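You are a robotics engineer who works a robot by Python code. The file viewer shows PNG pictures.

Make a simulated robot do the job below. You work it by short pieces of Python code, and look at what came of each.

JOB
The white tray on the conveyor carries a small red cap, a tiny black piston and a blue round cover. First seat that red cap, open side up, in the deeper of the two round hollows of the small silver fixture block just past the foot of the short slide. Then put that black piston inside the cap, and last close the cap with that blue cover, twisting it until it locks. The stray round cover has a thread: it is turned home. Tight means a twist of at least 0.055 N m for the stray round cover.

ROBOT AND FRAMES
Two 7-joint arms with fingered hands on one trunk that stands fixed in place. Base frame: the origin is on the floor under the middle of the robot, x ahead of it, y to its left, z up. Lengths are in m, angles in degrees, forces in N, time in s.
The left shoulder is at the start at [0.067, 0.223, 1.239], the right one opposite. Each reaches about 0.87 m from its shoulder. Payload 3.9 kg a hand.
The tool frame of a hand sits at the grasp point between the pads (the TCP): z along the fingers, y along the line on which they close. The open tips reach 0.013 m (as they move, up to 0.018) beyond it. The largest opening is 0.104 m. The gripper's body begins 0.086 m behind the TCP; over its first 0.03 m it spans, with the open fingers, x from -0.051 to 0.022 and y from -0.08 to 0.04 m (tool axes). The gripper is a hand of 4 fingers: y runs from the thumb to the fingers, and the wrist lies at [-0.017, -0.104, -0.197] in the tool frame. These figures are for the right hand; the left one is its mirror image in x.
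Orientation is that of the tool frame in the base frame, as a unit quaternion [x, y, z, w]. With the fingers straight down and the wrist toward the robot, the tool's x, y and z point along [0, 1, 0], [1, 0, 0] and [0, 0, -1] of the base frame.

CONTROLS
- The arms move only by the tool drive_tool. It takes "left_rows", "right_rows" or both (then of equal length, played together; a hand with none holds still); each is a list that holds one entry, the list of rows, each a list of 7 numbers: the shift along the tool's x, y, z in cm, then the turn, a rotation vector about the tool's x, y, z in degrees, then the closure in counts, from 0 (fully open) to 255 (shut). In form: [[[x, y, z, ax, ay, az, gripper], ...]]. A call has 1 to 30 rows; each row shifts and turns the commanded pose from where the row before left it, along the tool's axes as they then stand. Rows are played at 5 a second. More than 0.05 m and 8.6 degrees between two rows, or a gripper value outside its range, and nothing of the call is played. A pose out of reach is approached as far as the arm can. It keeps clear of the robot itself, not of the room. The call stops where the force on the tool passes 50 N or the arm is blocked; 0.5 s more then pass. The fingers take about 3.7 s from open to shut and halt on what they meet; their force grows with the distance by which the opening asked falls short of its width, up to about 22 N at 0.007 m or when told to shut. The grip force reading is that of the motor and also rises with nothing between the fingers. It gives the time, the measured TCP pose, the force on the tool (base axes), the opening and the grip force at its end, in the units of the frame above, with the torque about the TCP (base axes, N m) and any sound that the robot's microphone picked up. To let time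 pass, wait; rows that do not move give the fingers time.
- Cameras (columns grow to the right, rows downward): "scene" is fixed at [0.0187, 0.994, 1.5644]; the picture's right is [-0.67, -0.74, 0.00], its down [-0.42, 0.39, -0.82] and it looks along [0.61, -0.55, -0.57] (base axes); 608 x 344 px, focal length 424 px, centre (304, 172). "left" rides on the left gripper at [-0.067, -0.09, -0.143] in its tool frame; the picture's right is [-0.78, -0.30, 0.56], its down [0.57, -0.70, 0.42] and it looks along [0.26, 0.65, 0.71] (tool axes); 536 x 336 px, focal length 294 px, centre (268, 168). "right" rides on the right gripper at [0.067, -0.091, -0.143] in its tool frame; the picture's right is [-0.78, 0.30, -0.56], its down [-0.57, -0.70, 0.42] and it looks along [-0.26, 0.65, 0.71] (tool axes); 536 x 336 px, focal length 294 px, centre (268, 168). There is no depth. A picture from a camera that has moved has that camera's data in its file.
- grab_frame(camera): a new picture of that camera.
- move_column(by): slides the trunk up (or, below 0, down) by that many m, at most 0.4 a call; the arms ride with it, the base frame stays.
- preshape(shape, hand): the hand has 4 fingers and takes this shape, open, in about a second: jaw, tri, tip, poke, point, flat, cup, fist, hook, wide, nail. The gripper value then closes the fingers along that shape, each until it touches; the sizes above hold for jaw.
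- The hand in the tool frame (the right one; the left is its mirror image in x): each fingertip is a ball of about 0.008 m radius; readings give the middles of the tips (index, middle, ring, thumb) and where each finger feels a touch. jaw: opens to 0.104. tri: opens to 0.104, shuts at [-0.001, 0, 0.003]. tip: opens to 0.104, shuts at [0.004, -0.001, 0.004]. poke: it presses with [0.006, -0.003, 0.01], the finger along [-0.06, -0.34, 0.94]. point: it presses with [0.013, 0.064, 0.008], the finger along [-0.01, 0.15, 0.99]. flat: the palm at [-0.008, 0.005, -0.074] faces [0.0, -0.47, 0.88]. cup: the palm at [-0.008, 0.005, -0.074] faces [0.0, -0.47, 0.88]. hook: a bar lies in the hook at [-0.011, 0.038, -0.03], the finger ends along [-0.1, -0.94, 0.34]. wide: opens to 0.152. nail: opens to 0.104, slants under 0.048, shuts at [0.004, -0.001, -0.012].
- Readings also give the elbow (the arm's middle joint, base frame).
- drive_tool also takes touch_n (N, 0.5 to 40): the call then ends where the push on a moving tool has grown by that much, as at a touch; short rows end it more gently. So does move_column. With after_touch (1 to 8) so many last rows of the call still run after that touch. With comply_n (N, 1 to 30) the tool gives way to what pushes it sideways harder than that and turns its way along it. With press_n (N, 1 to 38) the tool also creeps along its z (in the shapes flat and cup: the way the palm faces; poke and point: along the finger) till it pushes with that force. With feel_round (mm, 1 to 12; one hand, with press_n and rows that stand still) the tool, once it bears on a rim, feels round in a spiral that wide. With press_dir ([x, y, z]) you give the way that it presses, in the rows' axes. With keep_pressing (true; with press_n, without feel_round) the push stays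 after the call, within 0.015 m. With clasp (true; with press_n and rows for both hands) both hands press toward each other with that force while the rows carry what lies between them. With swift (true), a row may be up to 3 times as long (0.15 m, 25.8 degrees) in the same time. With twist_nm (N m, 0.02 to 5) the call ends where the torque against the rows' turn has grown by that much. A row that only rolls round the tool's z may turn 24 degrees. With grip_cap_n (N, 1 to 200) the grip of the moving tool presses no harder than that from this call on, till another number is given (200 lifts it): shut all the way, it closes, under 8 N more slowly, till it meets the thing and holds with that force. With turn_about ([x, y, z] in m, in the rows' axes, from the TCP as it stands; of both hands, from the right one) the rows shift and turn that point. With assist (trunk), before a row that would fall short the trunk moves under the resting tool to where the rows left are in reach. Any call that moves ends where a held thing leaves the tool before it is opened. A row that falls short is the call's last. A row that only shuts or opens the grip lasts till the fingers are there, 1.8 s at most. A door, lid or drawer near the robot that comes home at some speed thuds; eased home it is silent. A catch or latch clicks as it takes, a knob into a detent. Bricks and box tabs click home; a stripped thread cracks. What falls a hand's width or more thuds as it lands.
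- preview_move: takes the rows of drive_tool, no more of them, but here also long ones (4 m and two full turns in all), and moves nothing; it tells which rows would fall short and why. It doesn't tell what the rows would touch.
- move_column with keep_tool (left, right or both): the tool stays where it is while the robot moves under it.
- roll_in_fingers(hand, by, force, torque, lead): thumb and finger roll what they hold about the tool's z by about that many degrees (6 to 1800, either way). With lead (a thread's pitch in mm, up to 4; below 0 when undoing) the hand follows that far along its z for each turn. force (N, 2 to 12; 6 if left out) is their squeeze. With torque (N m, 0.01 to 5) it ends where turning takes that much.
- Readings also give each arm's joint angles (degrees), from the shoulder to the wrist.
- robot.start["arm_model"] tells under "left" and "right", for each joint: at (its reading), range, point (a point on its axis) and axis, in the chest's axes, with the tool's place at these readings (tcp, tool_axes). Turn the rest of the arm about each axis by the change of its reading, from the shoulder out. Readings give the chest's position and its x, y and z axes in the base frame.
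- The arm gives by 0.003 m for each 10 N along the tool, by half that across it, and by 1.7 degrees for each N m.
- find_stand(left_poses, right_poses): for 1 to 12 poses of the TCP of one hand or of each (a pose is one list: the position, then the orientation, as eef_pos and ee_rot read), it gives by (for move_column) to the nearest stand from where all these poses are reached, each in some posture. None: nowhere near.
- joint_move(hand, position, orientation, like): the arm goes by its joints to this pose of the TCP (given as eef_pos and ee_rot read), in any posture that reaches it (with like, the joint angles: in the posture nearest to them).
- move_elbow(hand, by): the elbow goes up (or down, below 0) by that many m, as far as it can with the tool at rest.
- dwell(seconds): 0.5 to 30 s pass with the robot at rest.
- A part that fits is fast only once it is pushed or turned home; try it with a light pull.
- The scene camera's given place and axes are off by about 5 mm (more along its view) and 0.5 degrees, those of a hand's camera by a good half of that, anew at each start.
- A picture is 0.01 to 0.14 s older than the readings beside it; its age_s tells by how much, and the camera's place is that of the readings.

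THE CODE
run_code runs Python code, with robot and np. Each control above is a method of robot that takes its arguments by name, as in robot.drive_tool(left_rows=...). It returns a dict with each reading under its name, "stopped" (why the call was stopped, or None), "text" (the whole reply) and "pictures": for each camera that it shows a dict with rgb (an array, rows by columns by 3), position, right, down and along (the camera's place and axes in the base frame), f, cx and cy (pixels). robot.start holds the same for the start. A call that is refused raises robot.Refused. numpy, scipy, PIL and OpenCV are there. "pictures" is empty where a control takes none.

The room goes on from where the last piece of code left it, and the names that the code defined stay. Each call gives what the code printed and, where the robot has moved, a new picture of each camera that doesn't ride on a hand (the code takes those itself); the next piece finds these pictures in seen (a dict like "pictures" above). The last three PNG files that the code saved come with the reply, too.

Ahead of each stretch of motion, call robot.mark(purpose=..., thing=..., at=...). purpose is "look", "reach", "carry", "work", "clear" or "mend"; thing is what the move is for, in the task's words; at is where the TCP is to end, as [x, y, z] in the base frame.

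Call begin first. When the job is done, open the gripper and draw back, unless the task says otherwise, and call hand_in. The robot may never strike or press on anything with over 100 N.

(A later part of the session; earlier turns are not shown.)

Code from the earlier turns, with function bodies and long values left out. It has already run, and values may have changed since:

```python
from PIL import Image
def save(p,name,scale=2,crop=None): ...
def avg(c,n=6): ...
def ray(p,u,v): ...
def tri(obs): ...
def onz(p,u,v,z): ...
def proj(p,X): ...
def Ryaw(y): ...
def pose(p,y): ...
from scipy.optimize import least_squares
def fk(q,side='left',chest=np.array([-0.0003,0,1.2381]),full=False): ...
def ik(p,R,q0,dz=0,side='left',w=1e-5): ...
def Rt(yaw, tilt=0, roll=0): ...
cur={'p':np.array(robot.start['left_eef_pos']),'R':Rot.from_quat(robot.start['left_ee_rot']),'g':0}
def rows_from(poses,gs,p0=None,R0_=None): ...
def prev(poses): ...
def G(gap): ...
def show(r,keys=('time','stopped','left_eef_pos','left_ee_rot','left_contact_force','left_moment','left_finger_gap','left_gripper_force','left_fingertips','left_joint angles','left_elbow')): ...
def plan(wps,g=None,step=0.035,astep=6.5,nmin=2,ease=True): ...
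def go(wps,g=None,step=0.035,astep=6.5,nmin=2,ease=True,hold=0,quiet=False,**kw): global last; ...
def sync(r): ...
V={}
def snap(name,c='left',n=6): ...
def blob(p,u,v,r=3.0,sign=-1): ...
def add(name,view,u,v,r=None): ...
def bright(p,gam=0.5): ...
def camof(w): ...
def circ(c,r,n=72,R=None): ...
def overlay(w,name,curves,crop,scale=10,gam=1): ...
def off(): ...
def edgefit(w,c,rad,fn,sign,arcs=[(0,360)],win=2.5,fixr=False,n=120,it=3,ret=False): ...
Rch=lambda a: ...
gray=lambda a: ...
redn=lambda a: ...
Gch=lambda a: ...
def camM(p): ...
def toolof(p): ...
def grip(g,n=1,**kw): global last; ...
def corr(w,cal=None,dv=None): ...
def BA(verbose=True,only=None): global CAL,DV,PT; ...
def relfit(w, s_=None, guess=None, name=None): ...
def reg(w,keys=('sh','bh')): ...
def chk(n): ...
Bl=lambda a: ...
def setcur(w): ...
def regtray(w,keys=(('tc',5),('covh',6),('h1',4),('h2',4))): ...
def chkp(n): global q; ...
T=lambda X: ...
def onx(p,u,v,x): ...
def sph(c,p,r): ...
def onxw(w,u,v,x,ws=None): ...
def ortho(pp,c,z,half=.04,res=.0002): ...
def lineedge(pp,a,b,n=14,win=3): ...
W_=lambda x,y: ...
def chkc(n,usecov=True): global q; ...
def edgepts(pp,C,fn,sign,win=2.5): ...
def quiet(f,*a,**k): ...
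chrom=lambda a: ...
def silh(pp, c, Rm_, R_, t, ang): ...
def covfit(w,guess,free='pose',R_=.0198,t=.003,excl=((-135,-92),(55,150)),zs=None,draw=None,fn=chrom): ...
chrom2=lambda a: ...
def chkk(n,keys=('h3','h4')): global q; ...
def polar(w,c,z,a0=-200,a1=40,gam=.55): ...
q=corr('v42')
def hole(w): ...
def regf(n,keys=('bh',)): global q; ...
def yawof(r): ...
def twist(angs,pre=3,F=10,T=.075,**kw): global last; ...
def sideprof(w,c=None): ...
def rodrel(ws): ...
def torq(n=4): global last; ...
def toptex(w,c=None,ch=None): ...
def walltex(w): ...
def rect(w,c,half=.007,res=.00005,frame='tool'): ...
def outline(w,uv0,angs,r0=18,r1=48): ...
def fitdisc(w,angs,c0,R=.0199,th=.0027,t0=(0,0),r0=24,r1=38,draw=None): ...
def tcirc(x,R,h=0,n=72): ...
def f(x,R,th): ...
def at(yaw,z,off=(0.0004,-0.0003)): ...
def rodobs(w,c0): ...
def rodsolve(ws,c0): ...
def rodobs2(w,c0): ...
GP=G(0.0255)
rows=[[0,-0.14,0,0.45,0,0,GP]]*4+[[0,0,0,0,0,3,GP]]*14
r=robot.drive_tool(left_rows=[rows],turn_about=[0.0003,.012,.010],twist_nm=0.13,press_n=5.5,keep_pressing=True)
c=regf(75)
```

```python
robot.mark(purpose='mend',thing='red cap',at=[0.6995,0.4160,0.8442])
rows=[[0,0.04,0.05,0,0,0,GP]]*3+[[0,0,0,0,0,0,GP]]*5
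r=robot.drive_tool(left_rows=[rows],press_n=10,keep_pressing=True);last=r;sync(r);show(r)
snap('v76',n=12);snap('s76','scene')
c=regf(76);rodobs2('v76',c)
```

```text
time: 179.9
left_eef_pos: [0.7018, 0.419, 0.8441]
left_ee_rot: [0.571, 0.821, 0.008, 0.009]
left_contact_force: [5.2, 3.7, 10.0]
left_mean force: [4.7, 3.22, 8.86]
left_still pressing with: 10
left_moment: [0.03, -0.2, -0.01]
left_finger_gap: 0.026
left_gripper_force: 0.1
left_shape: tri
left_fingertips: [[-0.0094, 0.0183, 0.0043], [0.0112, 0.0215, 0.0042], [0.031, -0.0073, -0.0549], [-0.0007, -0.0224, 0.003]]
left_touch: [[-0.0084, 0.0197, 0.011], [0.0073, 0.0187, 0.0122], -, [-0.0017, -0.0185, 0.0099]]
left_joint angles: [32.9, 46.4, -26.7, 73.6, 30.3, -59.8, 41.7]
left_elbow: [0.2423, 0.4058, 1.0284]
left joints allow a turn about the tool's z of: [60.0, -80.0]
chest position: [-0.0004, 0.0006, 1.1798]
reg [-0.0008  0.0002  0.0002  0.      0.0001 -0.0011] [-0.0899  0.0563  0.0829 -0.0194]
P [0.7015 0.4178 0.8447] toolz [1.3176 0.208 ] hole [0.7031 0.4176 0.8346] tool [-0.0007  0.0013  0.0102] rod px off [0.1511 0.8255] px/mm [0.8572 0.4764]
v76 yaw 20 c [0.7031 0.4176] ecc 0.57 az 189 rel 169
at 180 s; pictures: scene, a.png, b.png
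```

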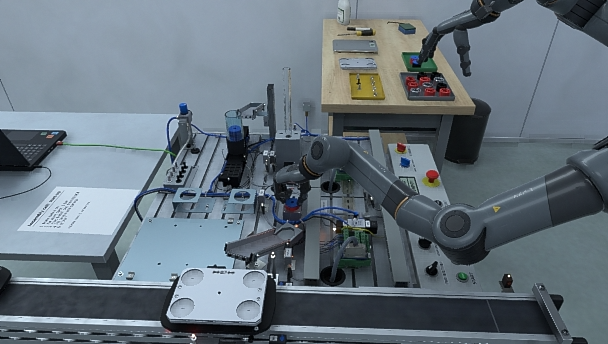

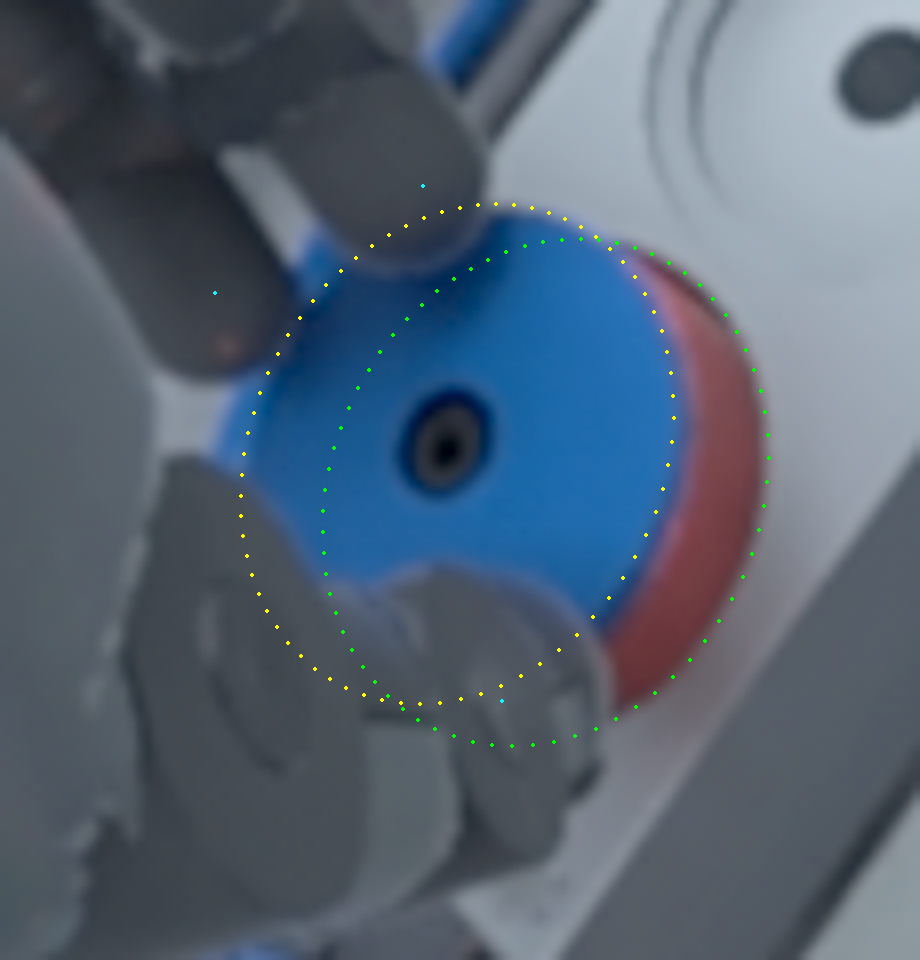

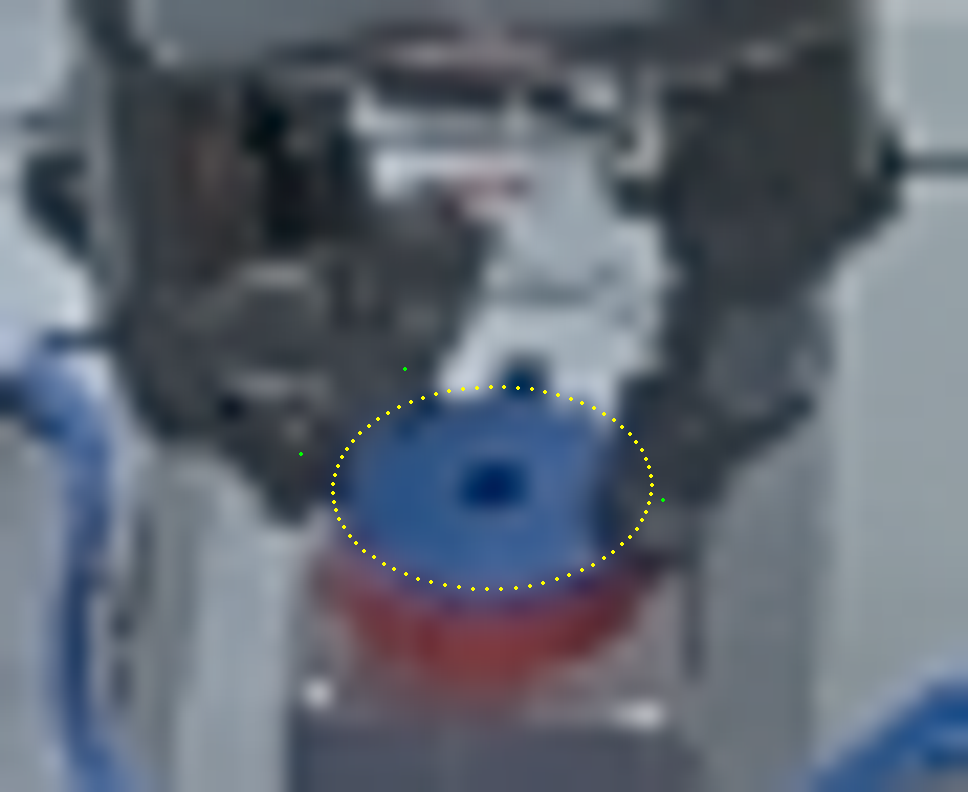

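```python
robot.mark(purpose='work',thing='blue round cover',at=[0.7005,0.4195,0.8445])
rows=[[0,-0.09,0,0,0,0,GP]]*3+[[0,0,0,0,0,3,GP]]*14
r=robot.drive_tool(left_rows=[rows],turn_about=[0.0,.008,.010],twist_nm=0.13,press_n=9,keep_pressing=True);last=r;sync(r);show(r);print(yawof(r))
if not r['stopped']: torq(3)
snap('v77',n=12);snap('s77','scene')
c=regf(77);rodobs2('v77',c)
```

```text
time: 183.3
left_eef_pos: [0.7021, 0.4243, 0.8472]
left_ee_rot: [0.713, 0.7, 0.013, 0.01]
left_contact_force: [4.5, 2.5, 2.7]
left_moment: [-0.01, -0.11, 0.0]
left_finger_gap: 0.0241
left_gripper_force: 0.1
left_shape: tri
left_fingertips: [[-0.0077, 0.019, 0.0041], [0.0116, 0.0157, 0.0022], [0.031, -0.0073, -0.0549], [-0.0003, -0.0214, 0.0023]]
left_touch: [[-0.0086, 0.0189, 0.0116], [0.0071, 0.0136, 0.0101], -, -]
left_joint angles: [33.5, 50.6, -25.6, 72.0, 50.0, -52.6, 12.2]
left_elbow: [0.2396, 0.4217, 1.043]
left joints allow a turn about the tool's z of: [40.0, -100.0]
chest position: [0.0008, 0.001, 1.1808]
stopped in row 11 (left hand): the torque grew by the amount asked; the commanded pose is now the measured one
-1.0584798676447853
reg [-0.0002 -0.0003  0.0005 -0.0007 -0.0008 -0.0001] [ 0.0327  0.0671 -0.0403 -0.1077]
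P [0.7029 0.4232 0.8472] toolz [1.9804 0.0844] hole [0.7036 0.4166 0.8346] tool [-0.0066  0.0004  0.0126] rod px off [0.4578 1.0315] px/mm [0.8354 0.4982]
v77 yaw -1 c [0.7039 0.4168] ecc 1.09 az 188 rel 189
at 183 s; pictures: scene, a.png, b.png
```

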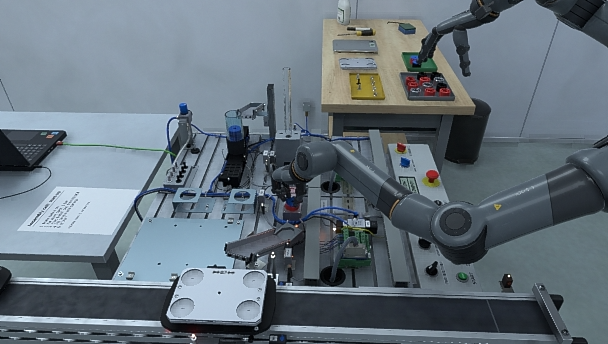

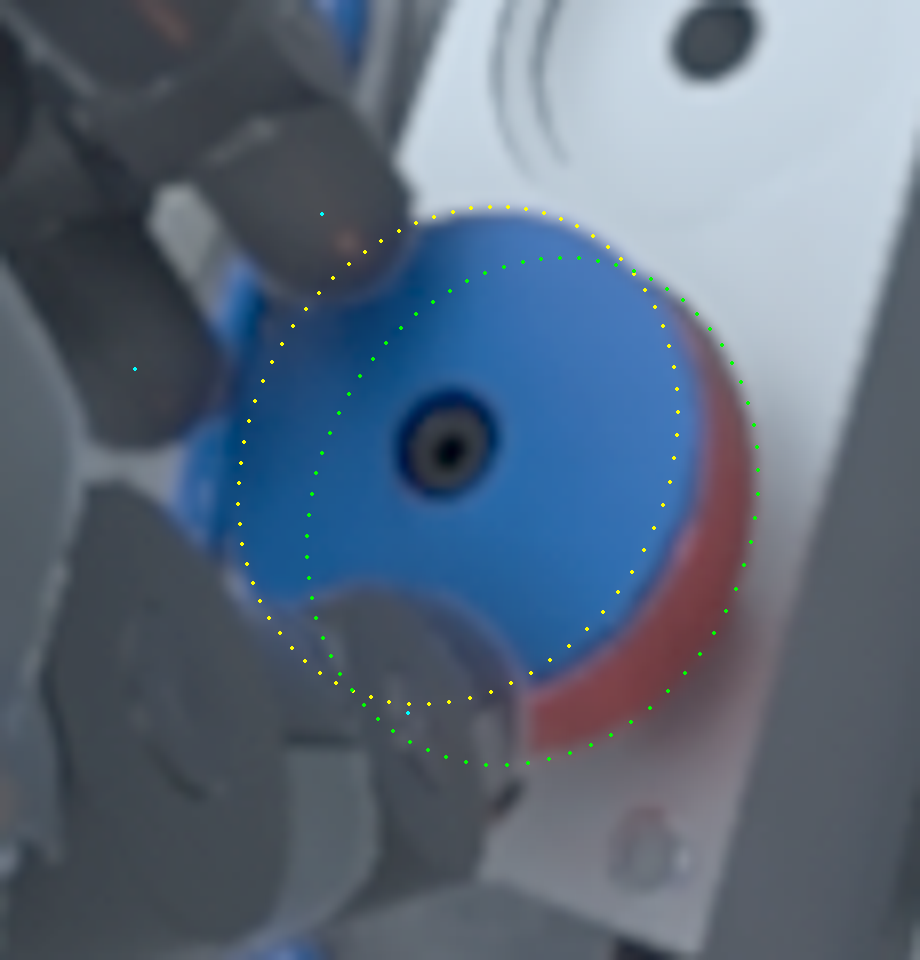

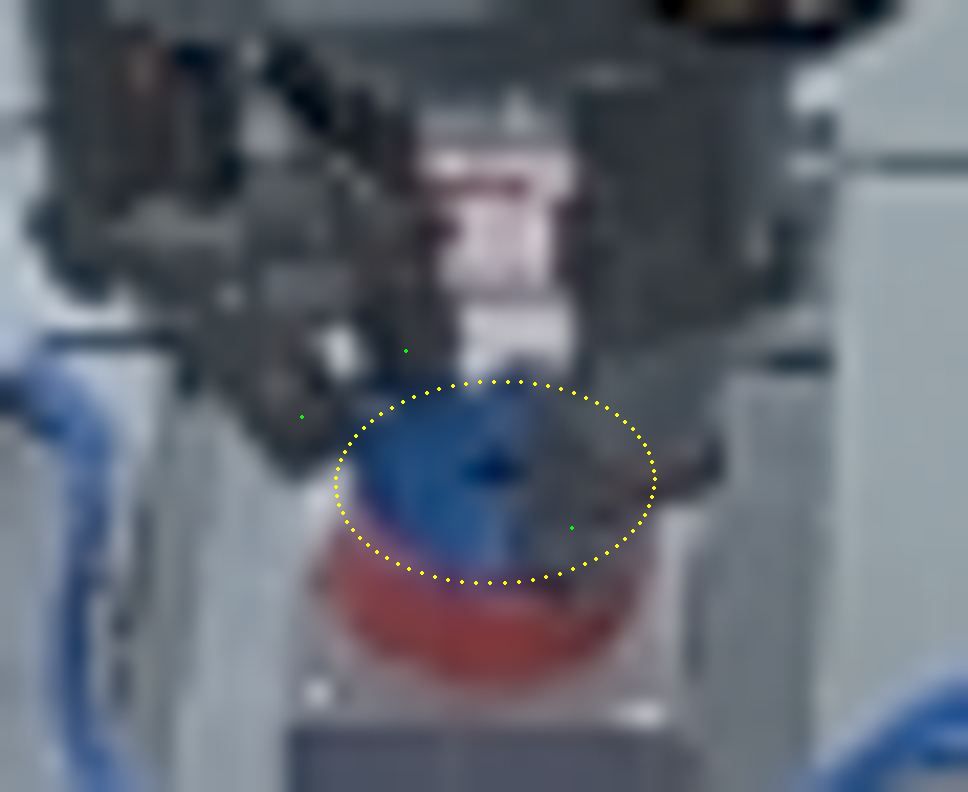

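```python
robot.mark(purpose='mend',thing='red cap',at=[0.7062,0.4245,0.8445])
Rm=q['Rm'];d=Rm.T@np.array([0.0042,0.0022,-0.0022])*100/5
rows=[[float(d[0]),float(d[1]),float(d[2]),0,0,0,GP]]*5+[[0,0,0,0,0,0,GP]]*4
r=robot.drive_tool(left_rows=[rows],press_n=4,keep_pressing=True);last=r;sync(r);show(r)
snap('v78',n=12);snap('s78','scene')
c=regf(78);rodobs2('v78',c)
```

```text
time: 185.6
left_eef_pos: [0.7046, 0.4258, 0.8456]
left_ee_rot: [0.715, 0.699, 0.011, 0.01]
left_contact_force: [-1.3, -0.3, 3.7]
left_mean force: [-1.41, 0.32, 4.15]
left_still pressing with: 4
left_moment: [-0.04, -0.06, -0.02]
left_finger_gap: 0.0248
left_gripper_force: 0.0
left_shape: tri
left_fingertips: [[-0.0088, 0.02, 0.0041], [0.0116, 0.02, 0.0044], [0.031, -0.0073, -0.0549], [-0.0003, -0.0214, 0.0023]]
left_touch: [[-0.009, 0.0201, 0.0113], -, -, [-0.0015, -0.0186, 0.0098]]
left_joint angles: [34.5, 50.0, -26.0, 70.1, 50.6, -52.5, 11.0]
left_elbow: [0.2465, 0.418, 1.0466]
left joints allow a turn about the tool's z of: [40.0, -90.0]
chest position: [-0.0022, 0.0004, 1.1803]
reg [ 0.0009 -0.0005  0.0004 -0.0001 -0.0002  0.0007] [ 0.0294 -0.089  -0.0494  0.0297]
P [0.7042 0.4243 0.8455] toolz [1.545 0.048] hole [0.706  0.4174 0.8346] tool [-0.0069  0.0017  0.0109] rod px off [0.2679 0.942 ] px/mm [0.8393 0.5006]
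v78 yaw -1 c [0.7061 0.4173] ecc 0.72 az 171 rel 172
at 186 s; pictures: scene, a.png, b.png
```

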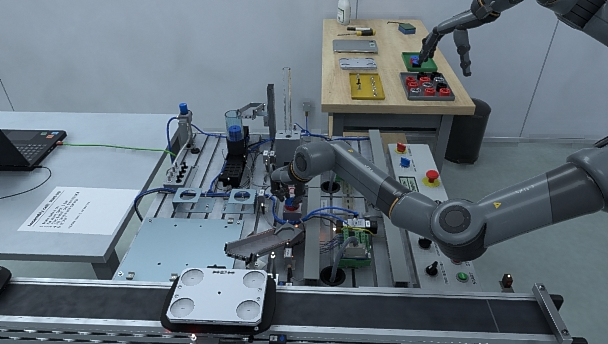

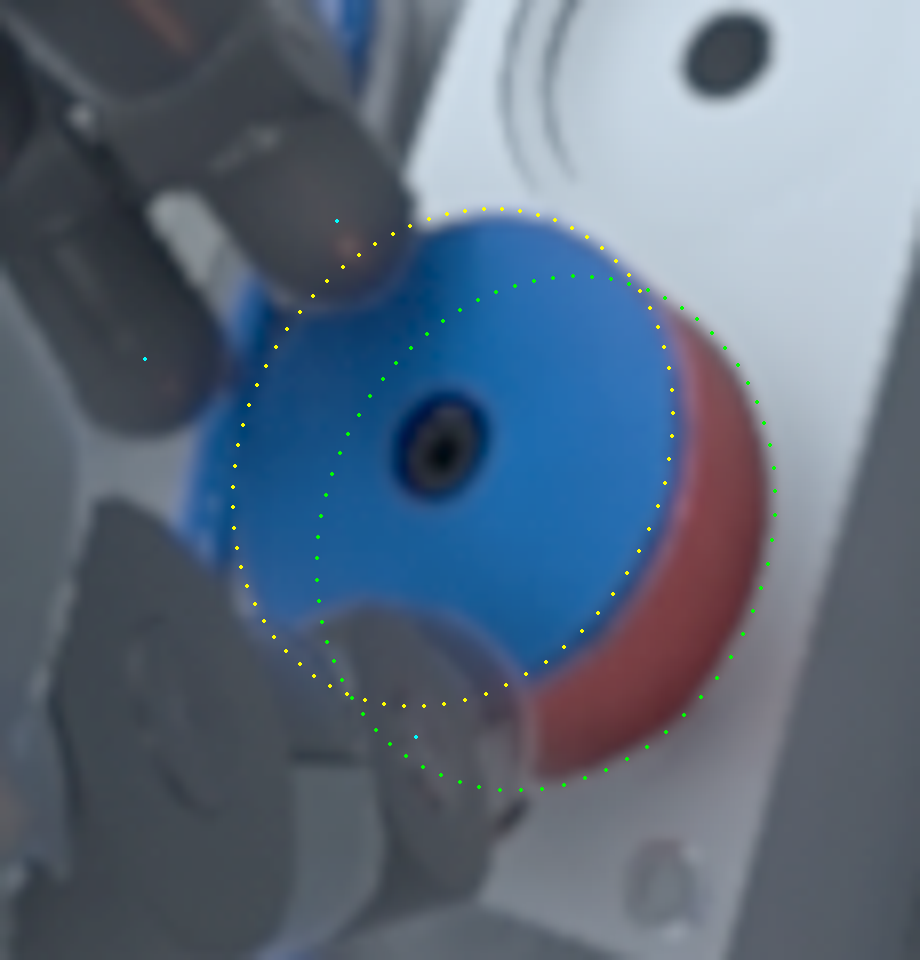

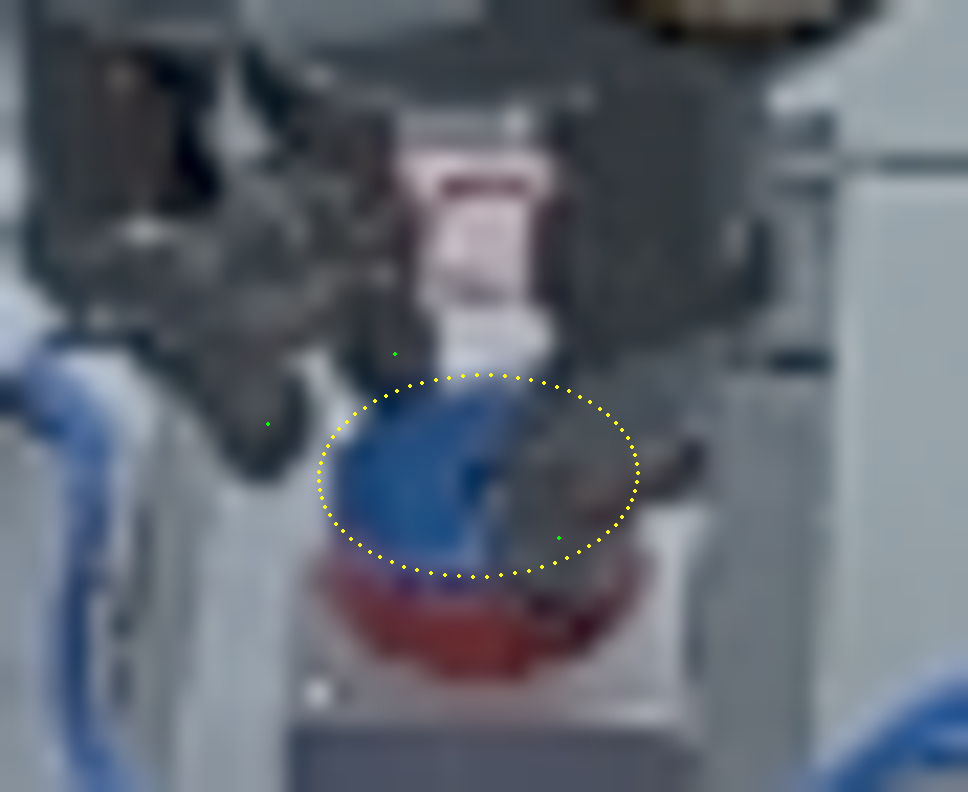

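```python
setcur('v78');cur['g']=GP
tgt=[0.672,0.420,0.965]
robot.mark(purpose='clear',thing='blue round cover',at=tgt)
p0=cur['p'].copy();R0=cur['R']
poses=[(p0+[-0.0005,0,0.002],R0),(p0+[-0.0008,0,0.006],R0),(p0+[-0.0008,0,0.014],R0)]
rows=rows_from(poses,[GP]*3)
cur['p'],cur['R']=poses[-1]
rows2,poses2,g1=plan([([0.701,0.424,0.90],Rt(4)),(tgt,Rt(15))],g=0,step=0.02)
rows2[0][6]=GP
rows=rows+rows2
print(len(rows),robot.preview_move(left_rows=[rows])['text'])
r=robot.drive_tool(left_rows=[rows+[[0,0,0,0,0,0,0]]*2]);last=r;sync(r);cur['g']=0;show(r)
snap('v79',n=16);snap('s79','scene',n=12)
c=regf(79)
u,v=proj(corr('v79'),c).astype(int)
overlay('v79','a.png',[circ(c,.0197),circ(np.array([.7047,.4177,.8207]),.0215)],(u-50,v-60,u+60,v+45),8,gam=.6)
save(V['v79'],'c.png',2)
```

```text
11 every row is in reach
left fingertips at the last pose, as now bent (base frame): [[0.695, 0.417, 0.958], [0.69, 0.436, 0.958], [0.658, 0.448, 1.016], [0.653, 0.416, 0.958]]
time: 188.6
left_eef_pos: [0.6732, 0.4198, 0.9608]
left_ee_rot: [0.617, 0.787, 0.012, 0.006]
left_contact_force: [-0.8, 0.5, -0.4]
left_mean force: [-0.46, 0.0, -0.07]
left_moment: [0.03, 0.01, 0.0]
left_finger_gap: 0.0948
left_gripper_force: 0.1
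left_shape: tri
left_fingertips: [[-0.0115, 0.0588, 0.0037], [0.011, 0.0606, 0.0042], [0.031, -0.0073, -0.0549], [-0.0006, -0.0603, 0.0006]]
left_joint angles: [32.1, 57.4, -19.4, 90.2, 42.1, -71.5, 35.2]
left_elbow: [0.2227, 0.4442, 1.0671]
left joints allow a turn about the tool's z of: [80.0, -110.0]
chest position: [-0.0001, 0.0008, 1.1792]
reg [ 0.      0.001   0.0006  0.0005 -0.0006  0.0002] [-0.1205  0.1031  0.0167 -0.1028]
P [0.6735 0.4192 0.9611] toolz [1.4167 0.6129] hole [0.7058 0.417  0.8346] tool [-0.0104  0.0275  0.1273] rod px off [0.2498 0.7437] px/mm [0.4075 0.2947]
at 194 s; pictures: scene, b.png, a.png, c.png
```

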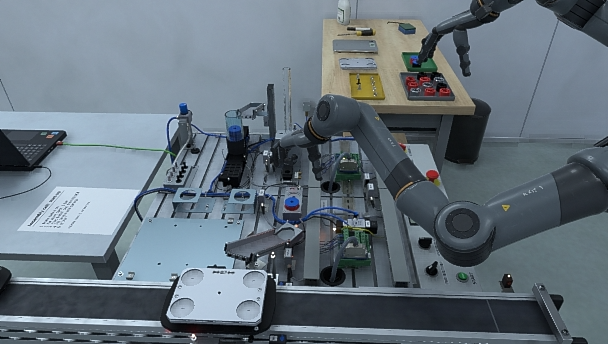

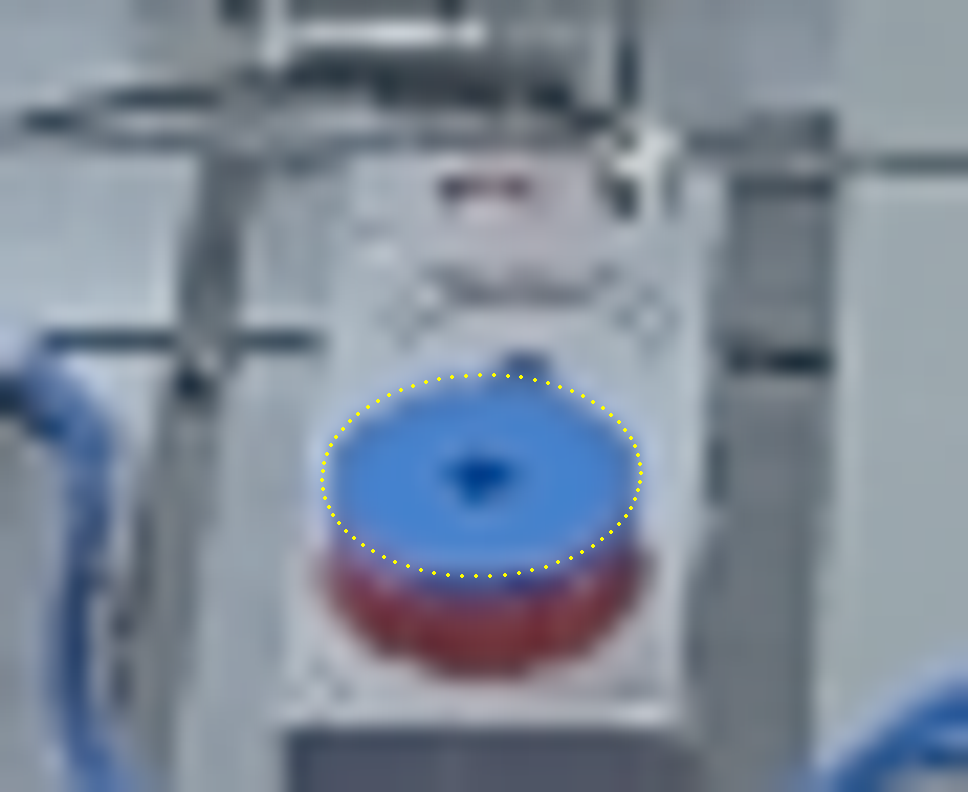

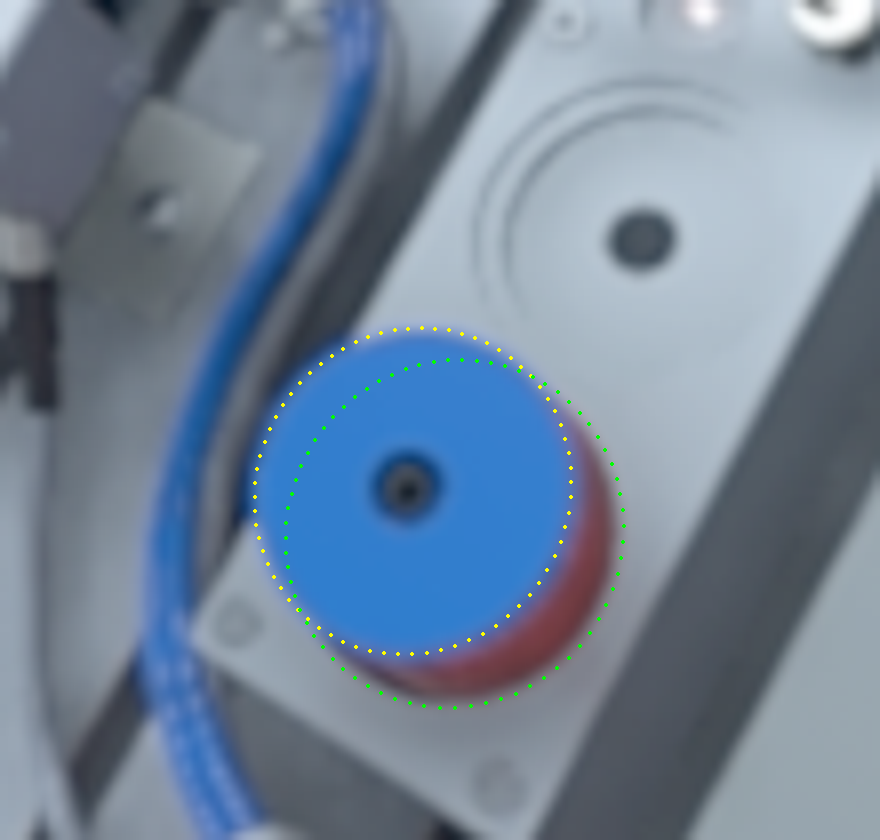

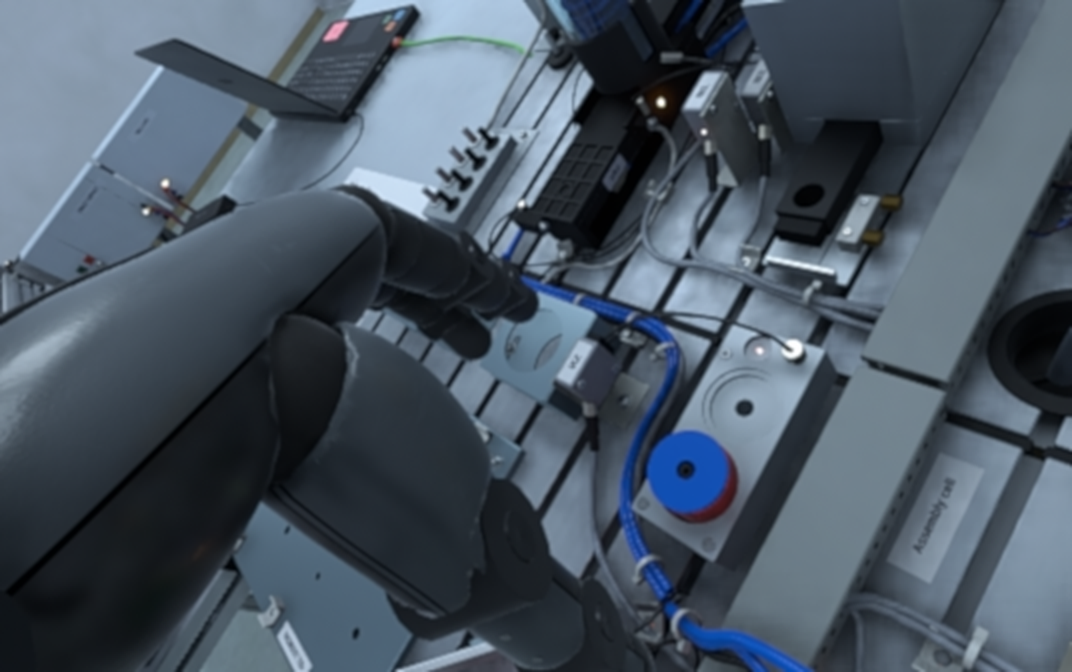

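```python
a=robot.start['pictures']['scene']['rgb'];b=V['s79']['rgb']
im=np.concatenate([a[60:344,100:560],b[60:344,100:560]],0)
Image.fromarray(im).resize((im.shape[1]*2,im.shape[0]*2),Image.LANCZOS).save('a.png')
s=least_squares(lambda x:np.concatenate([proj(corr(w),x)-quiet(edgefit,w,[.706,.4173,.8346],.0043,lambda a:a[...,2],1,win=2.5)[2] for w in ('v78','v79')]),[.706,.417,.835],x_scale=1e-3);print(s.x,s.fun)
```

```text
[0.7053 0.4169 0.8357] [ 0.1053 -0.0871 -0.1846  0.1031]
at 194 s; pictures: a.png
```

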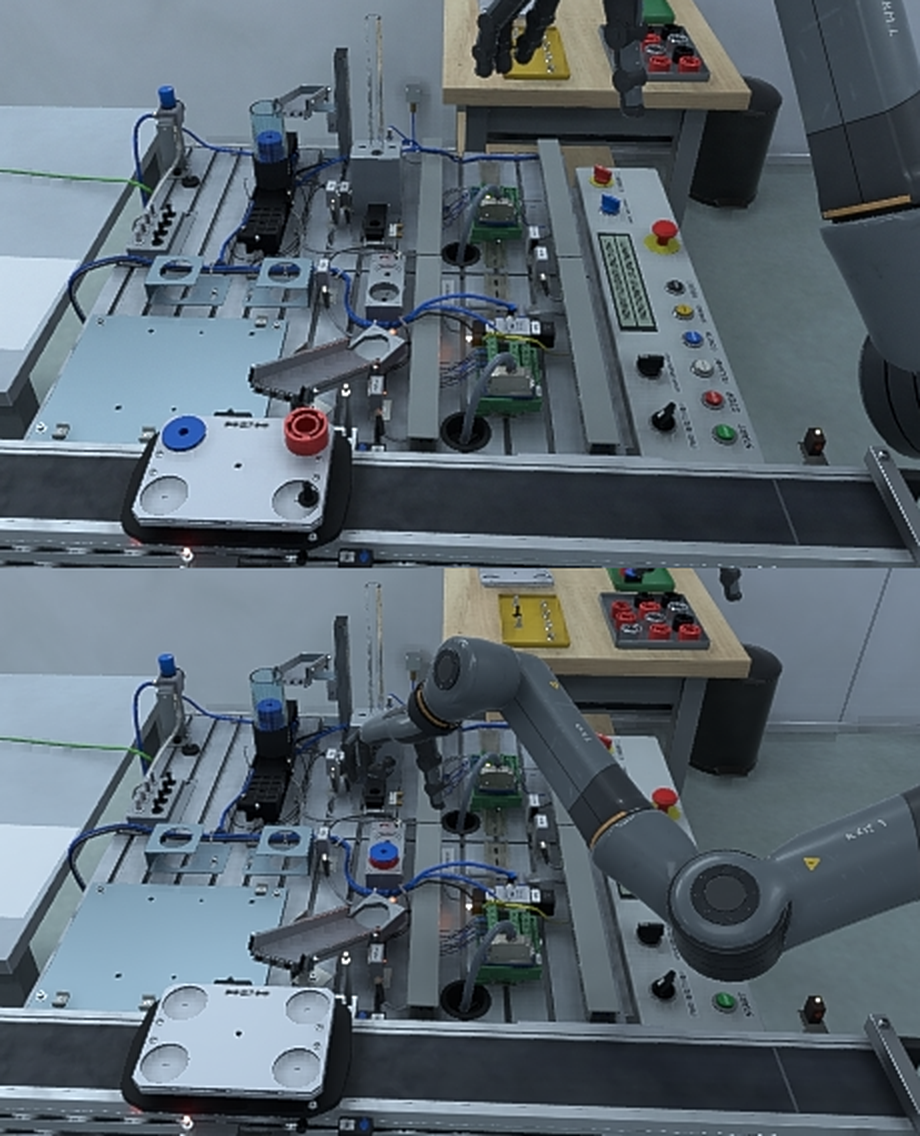

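Request:
hand_in()

```text
Handed in.
```

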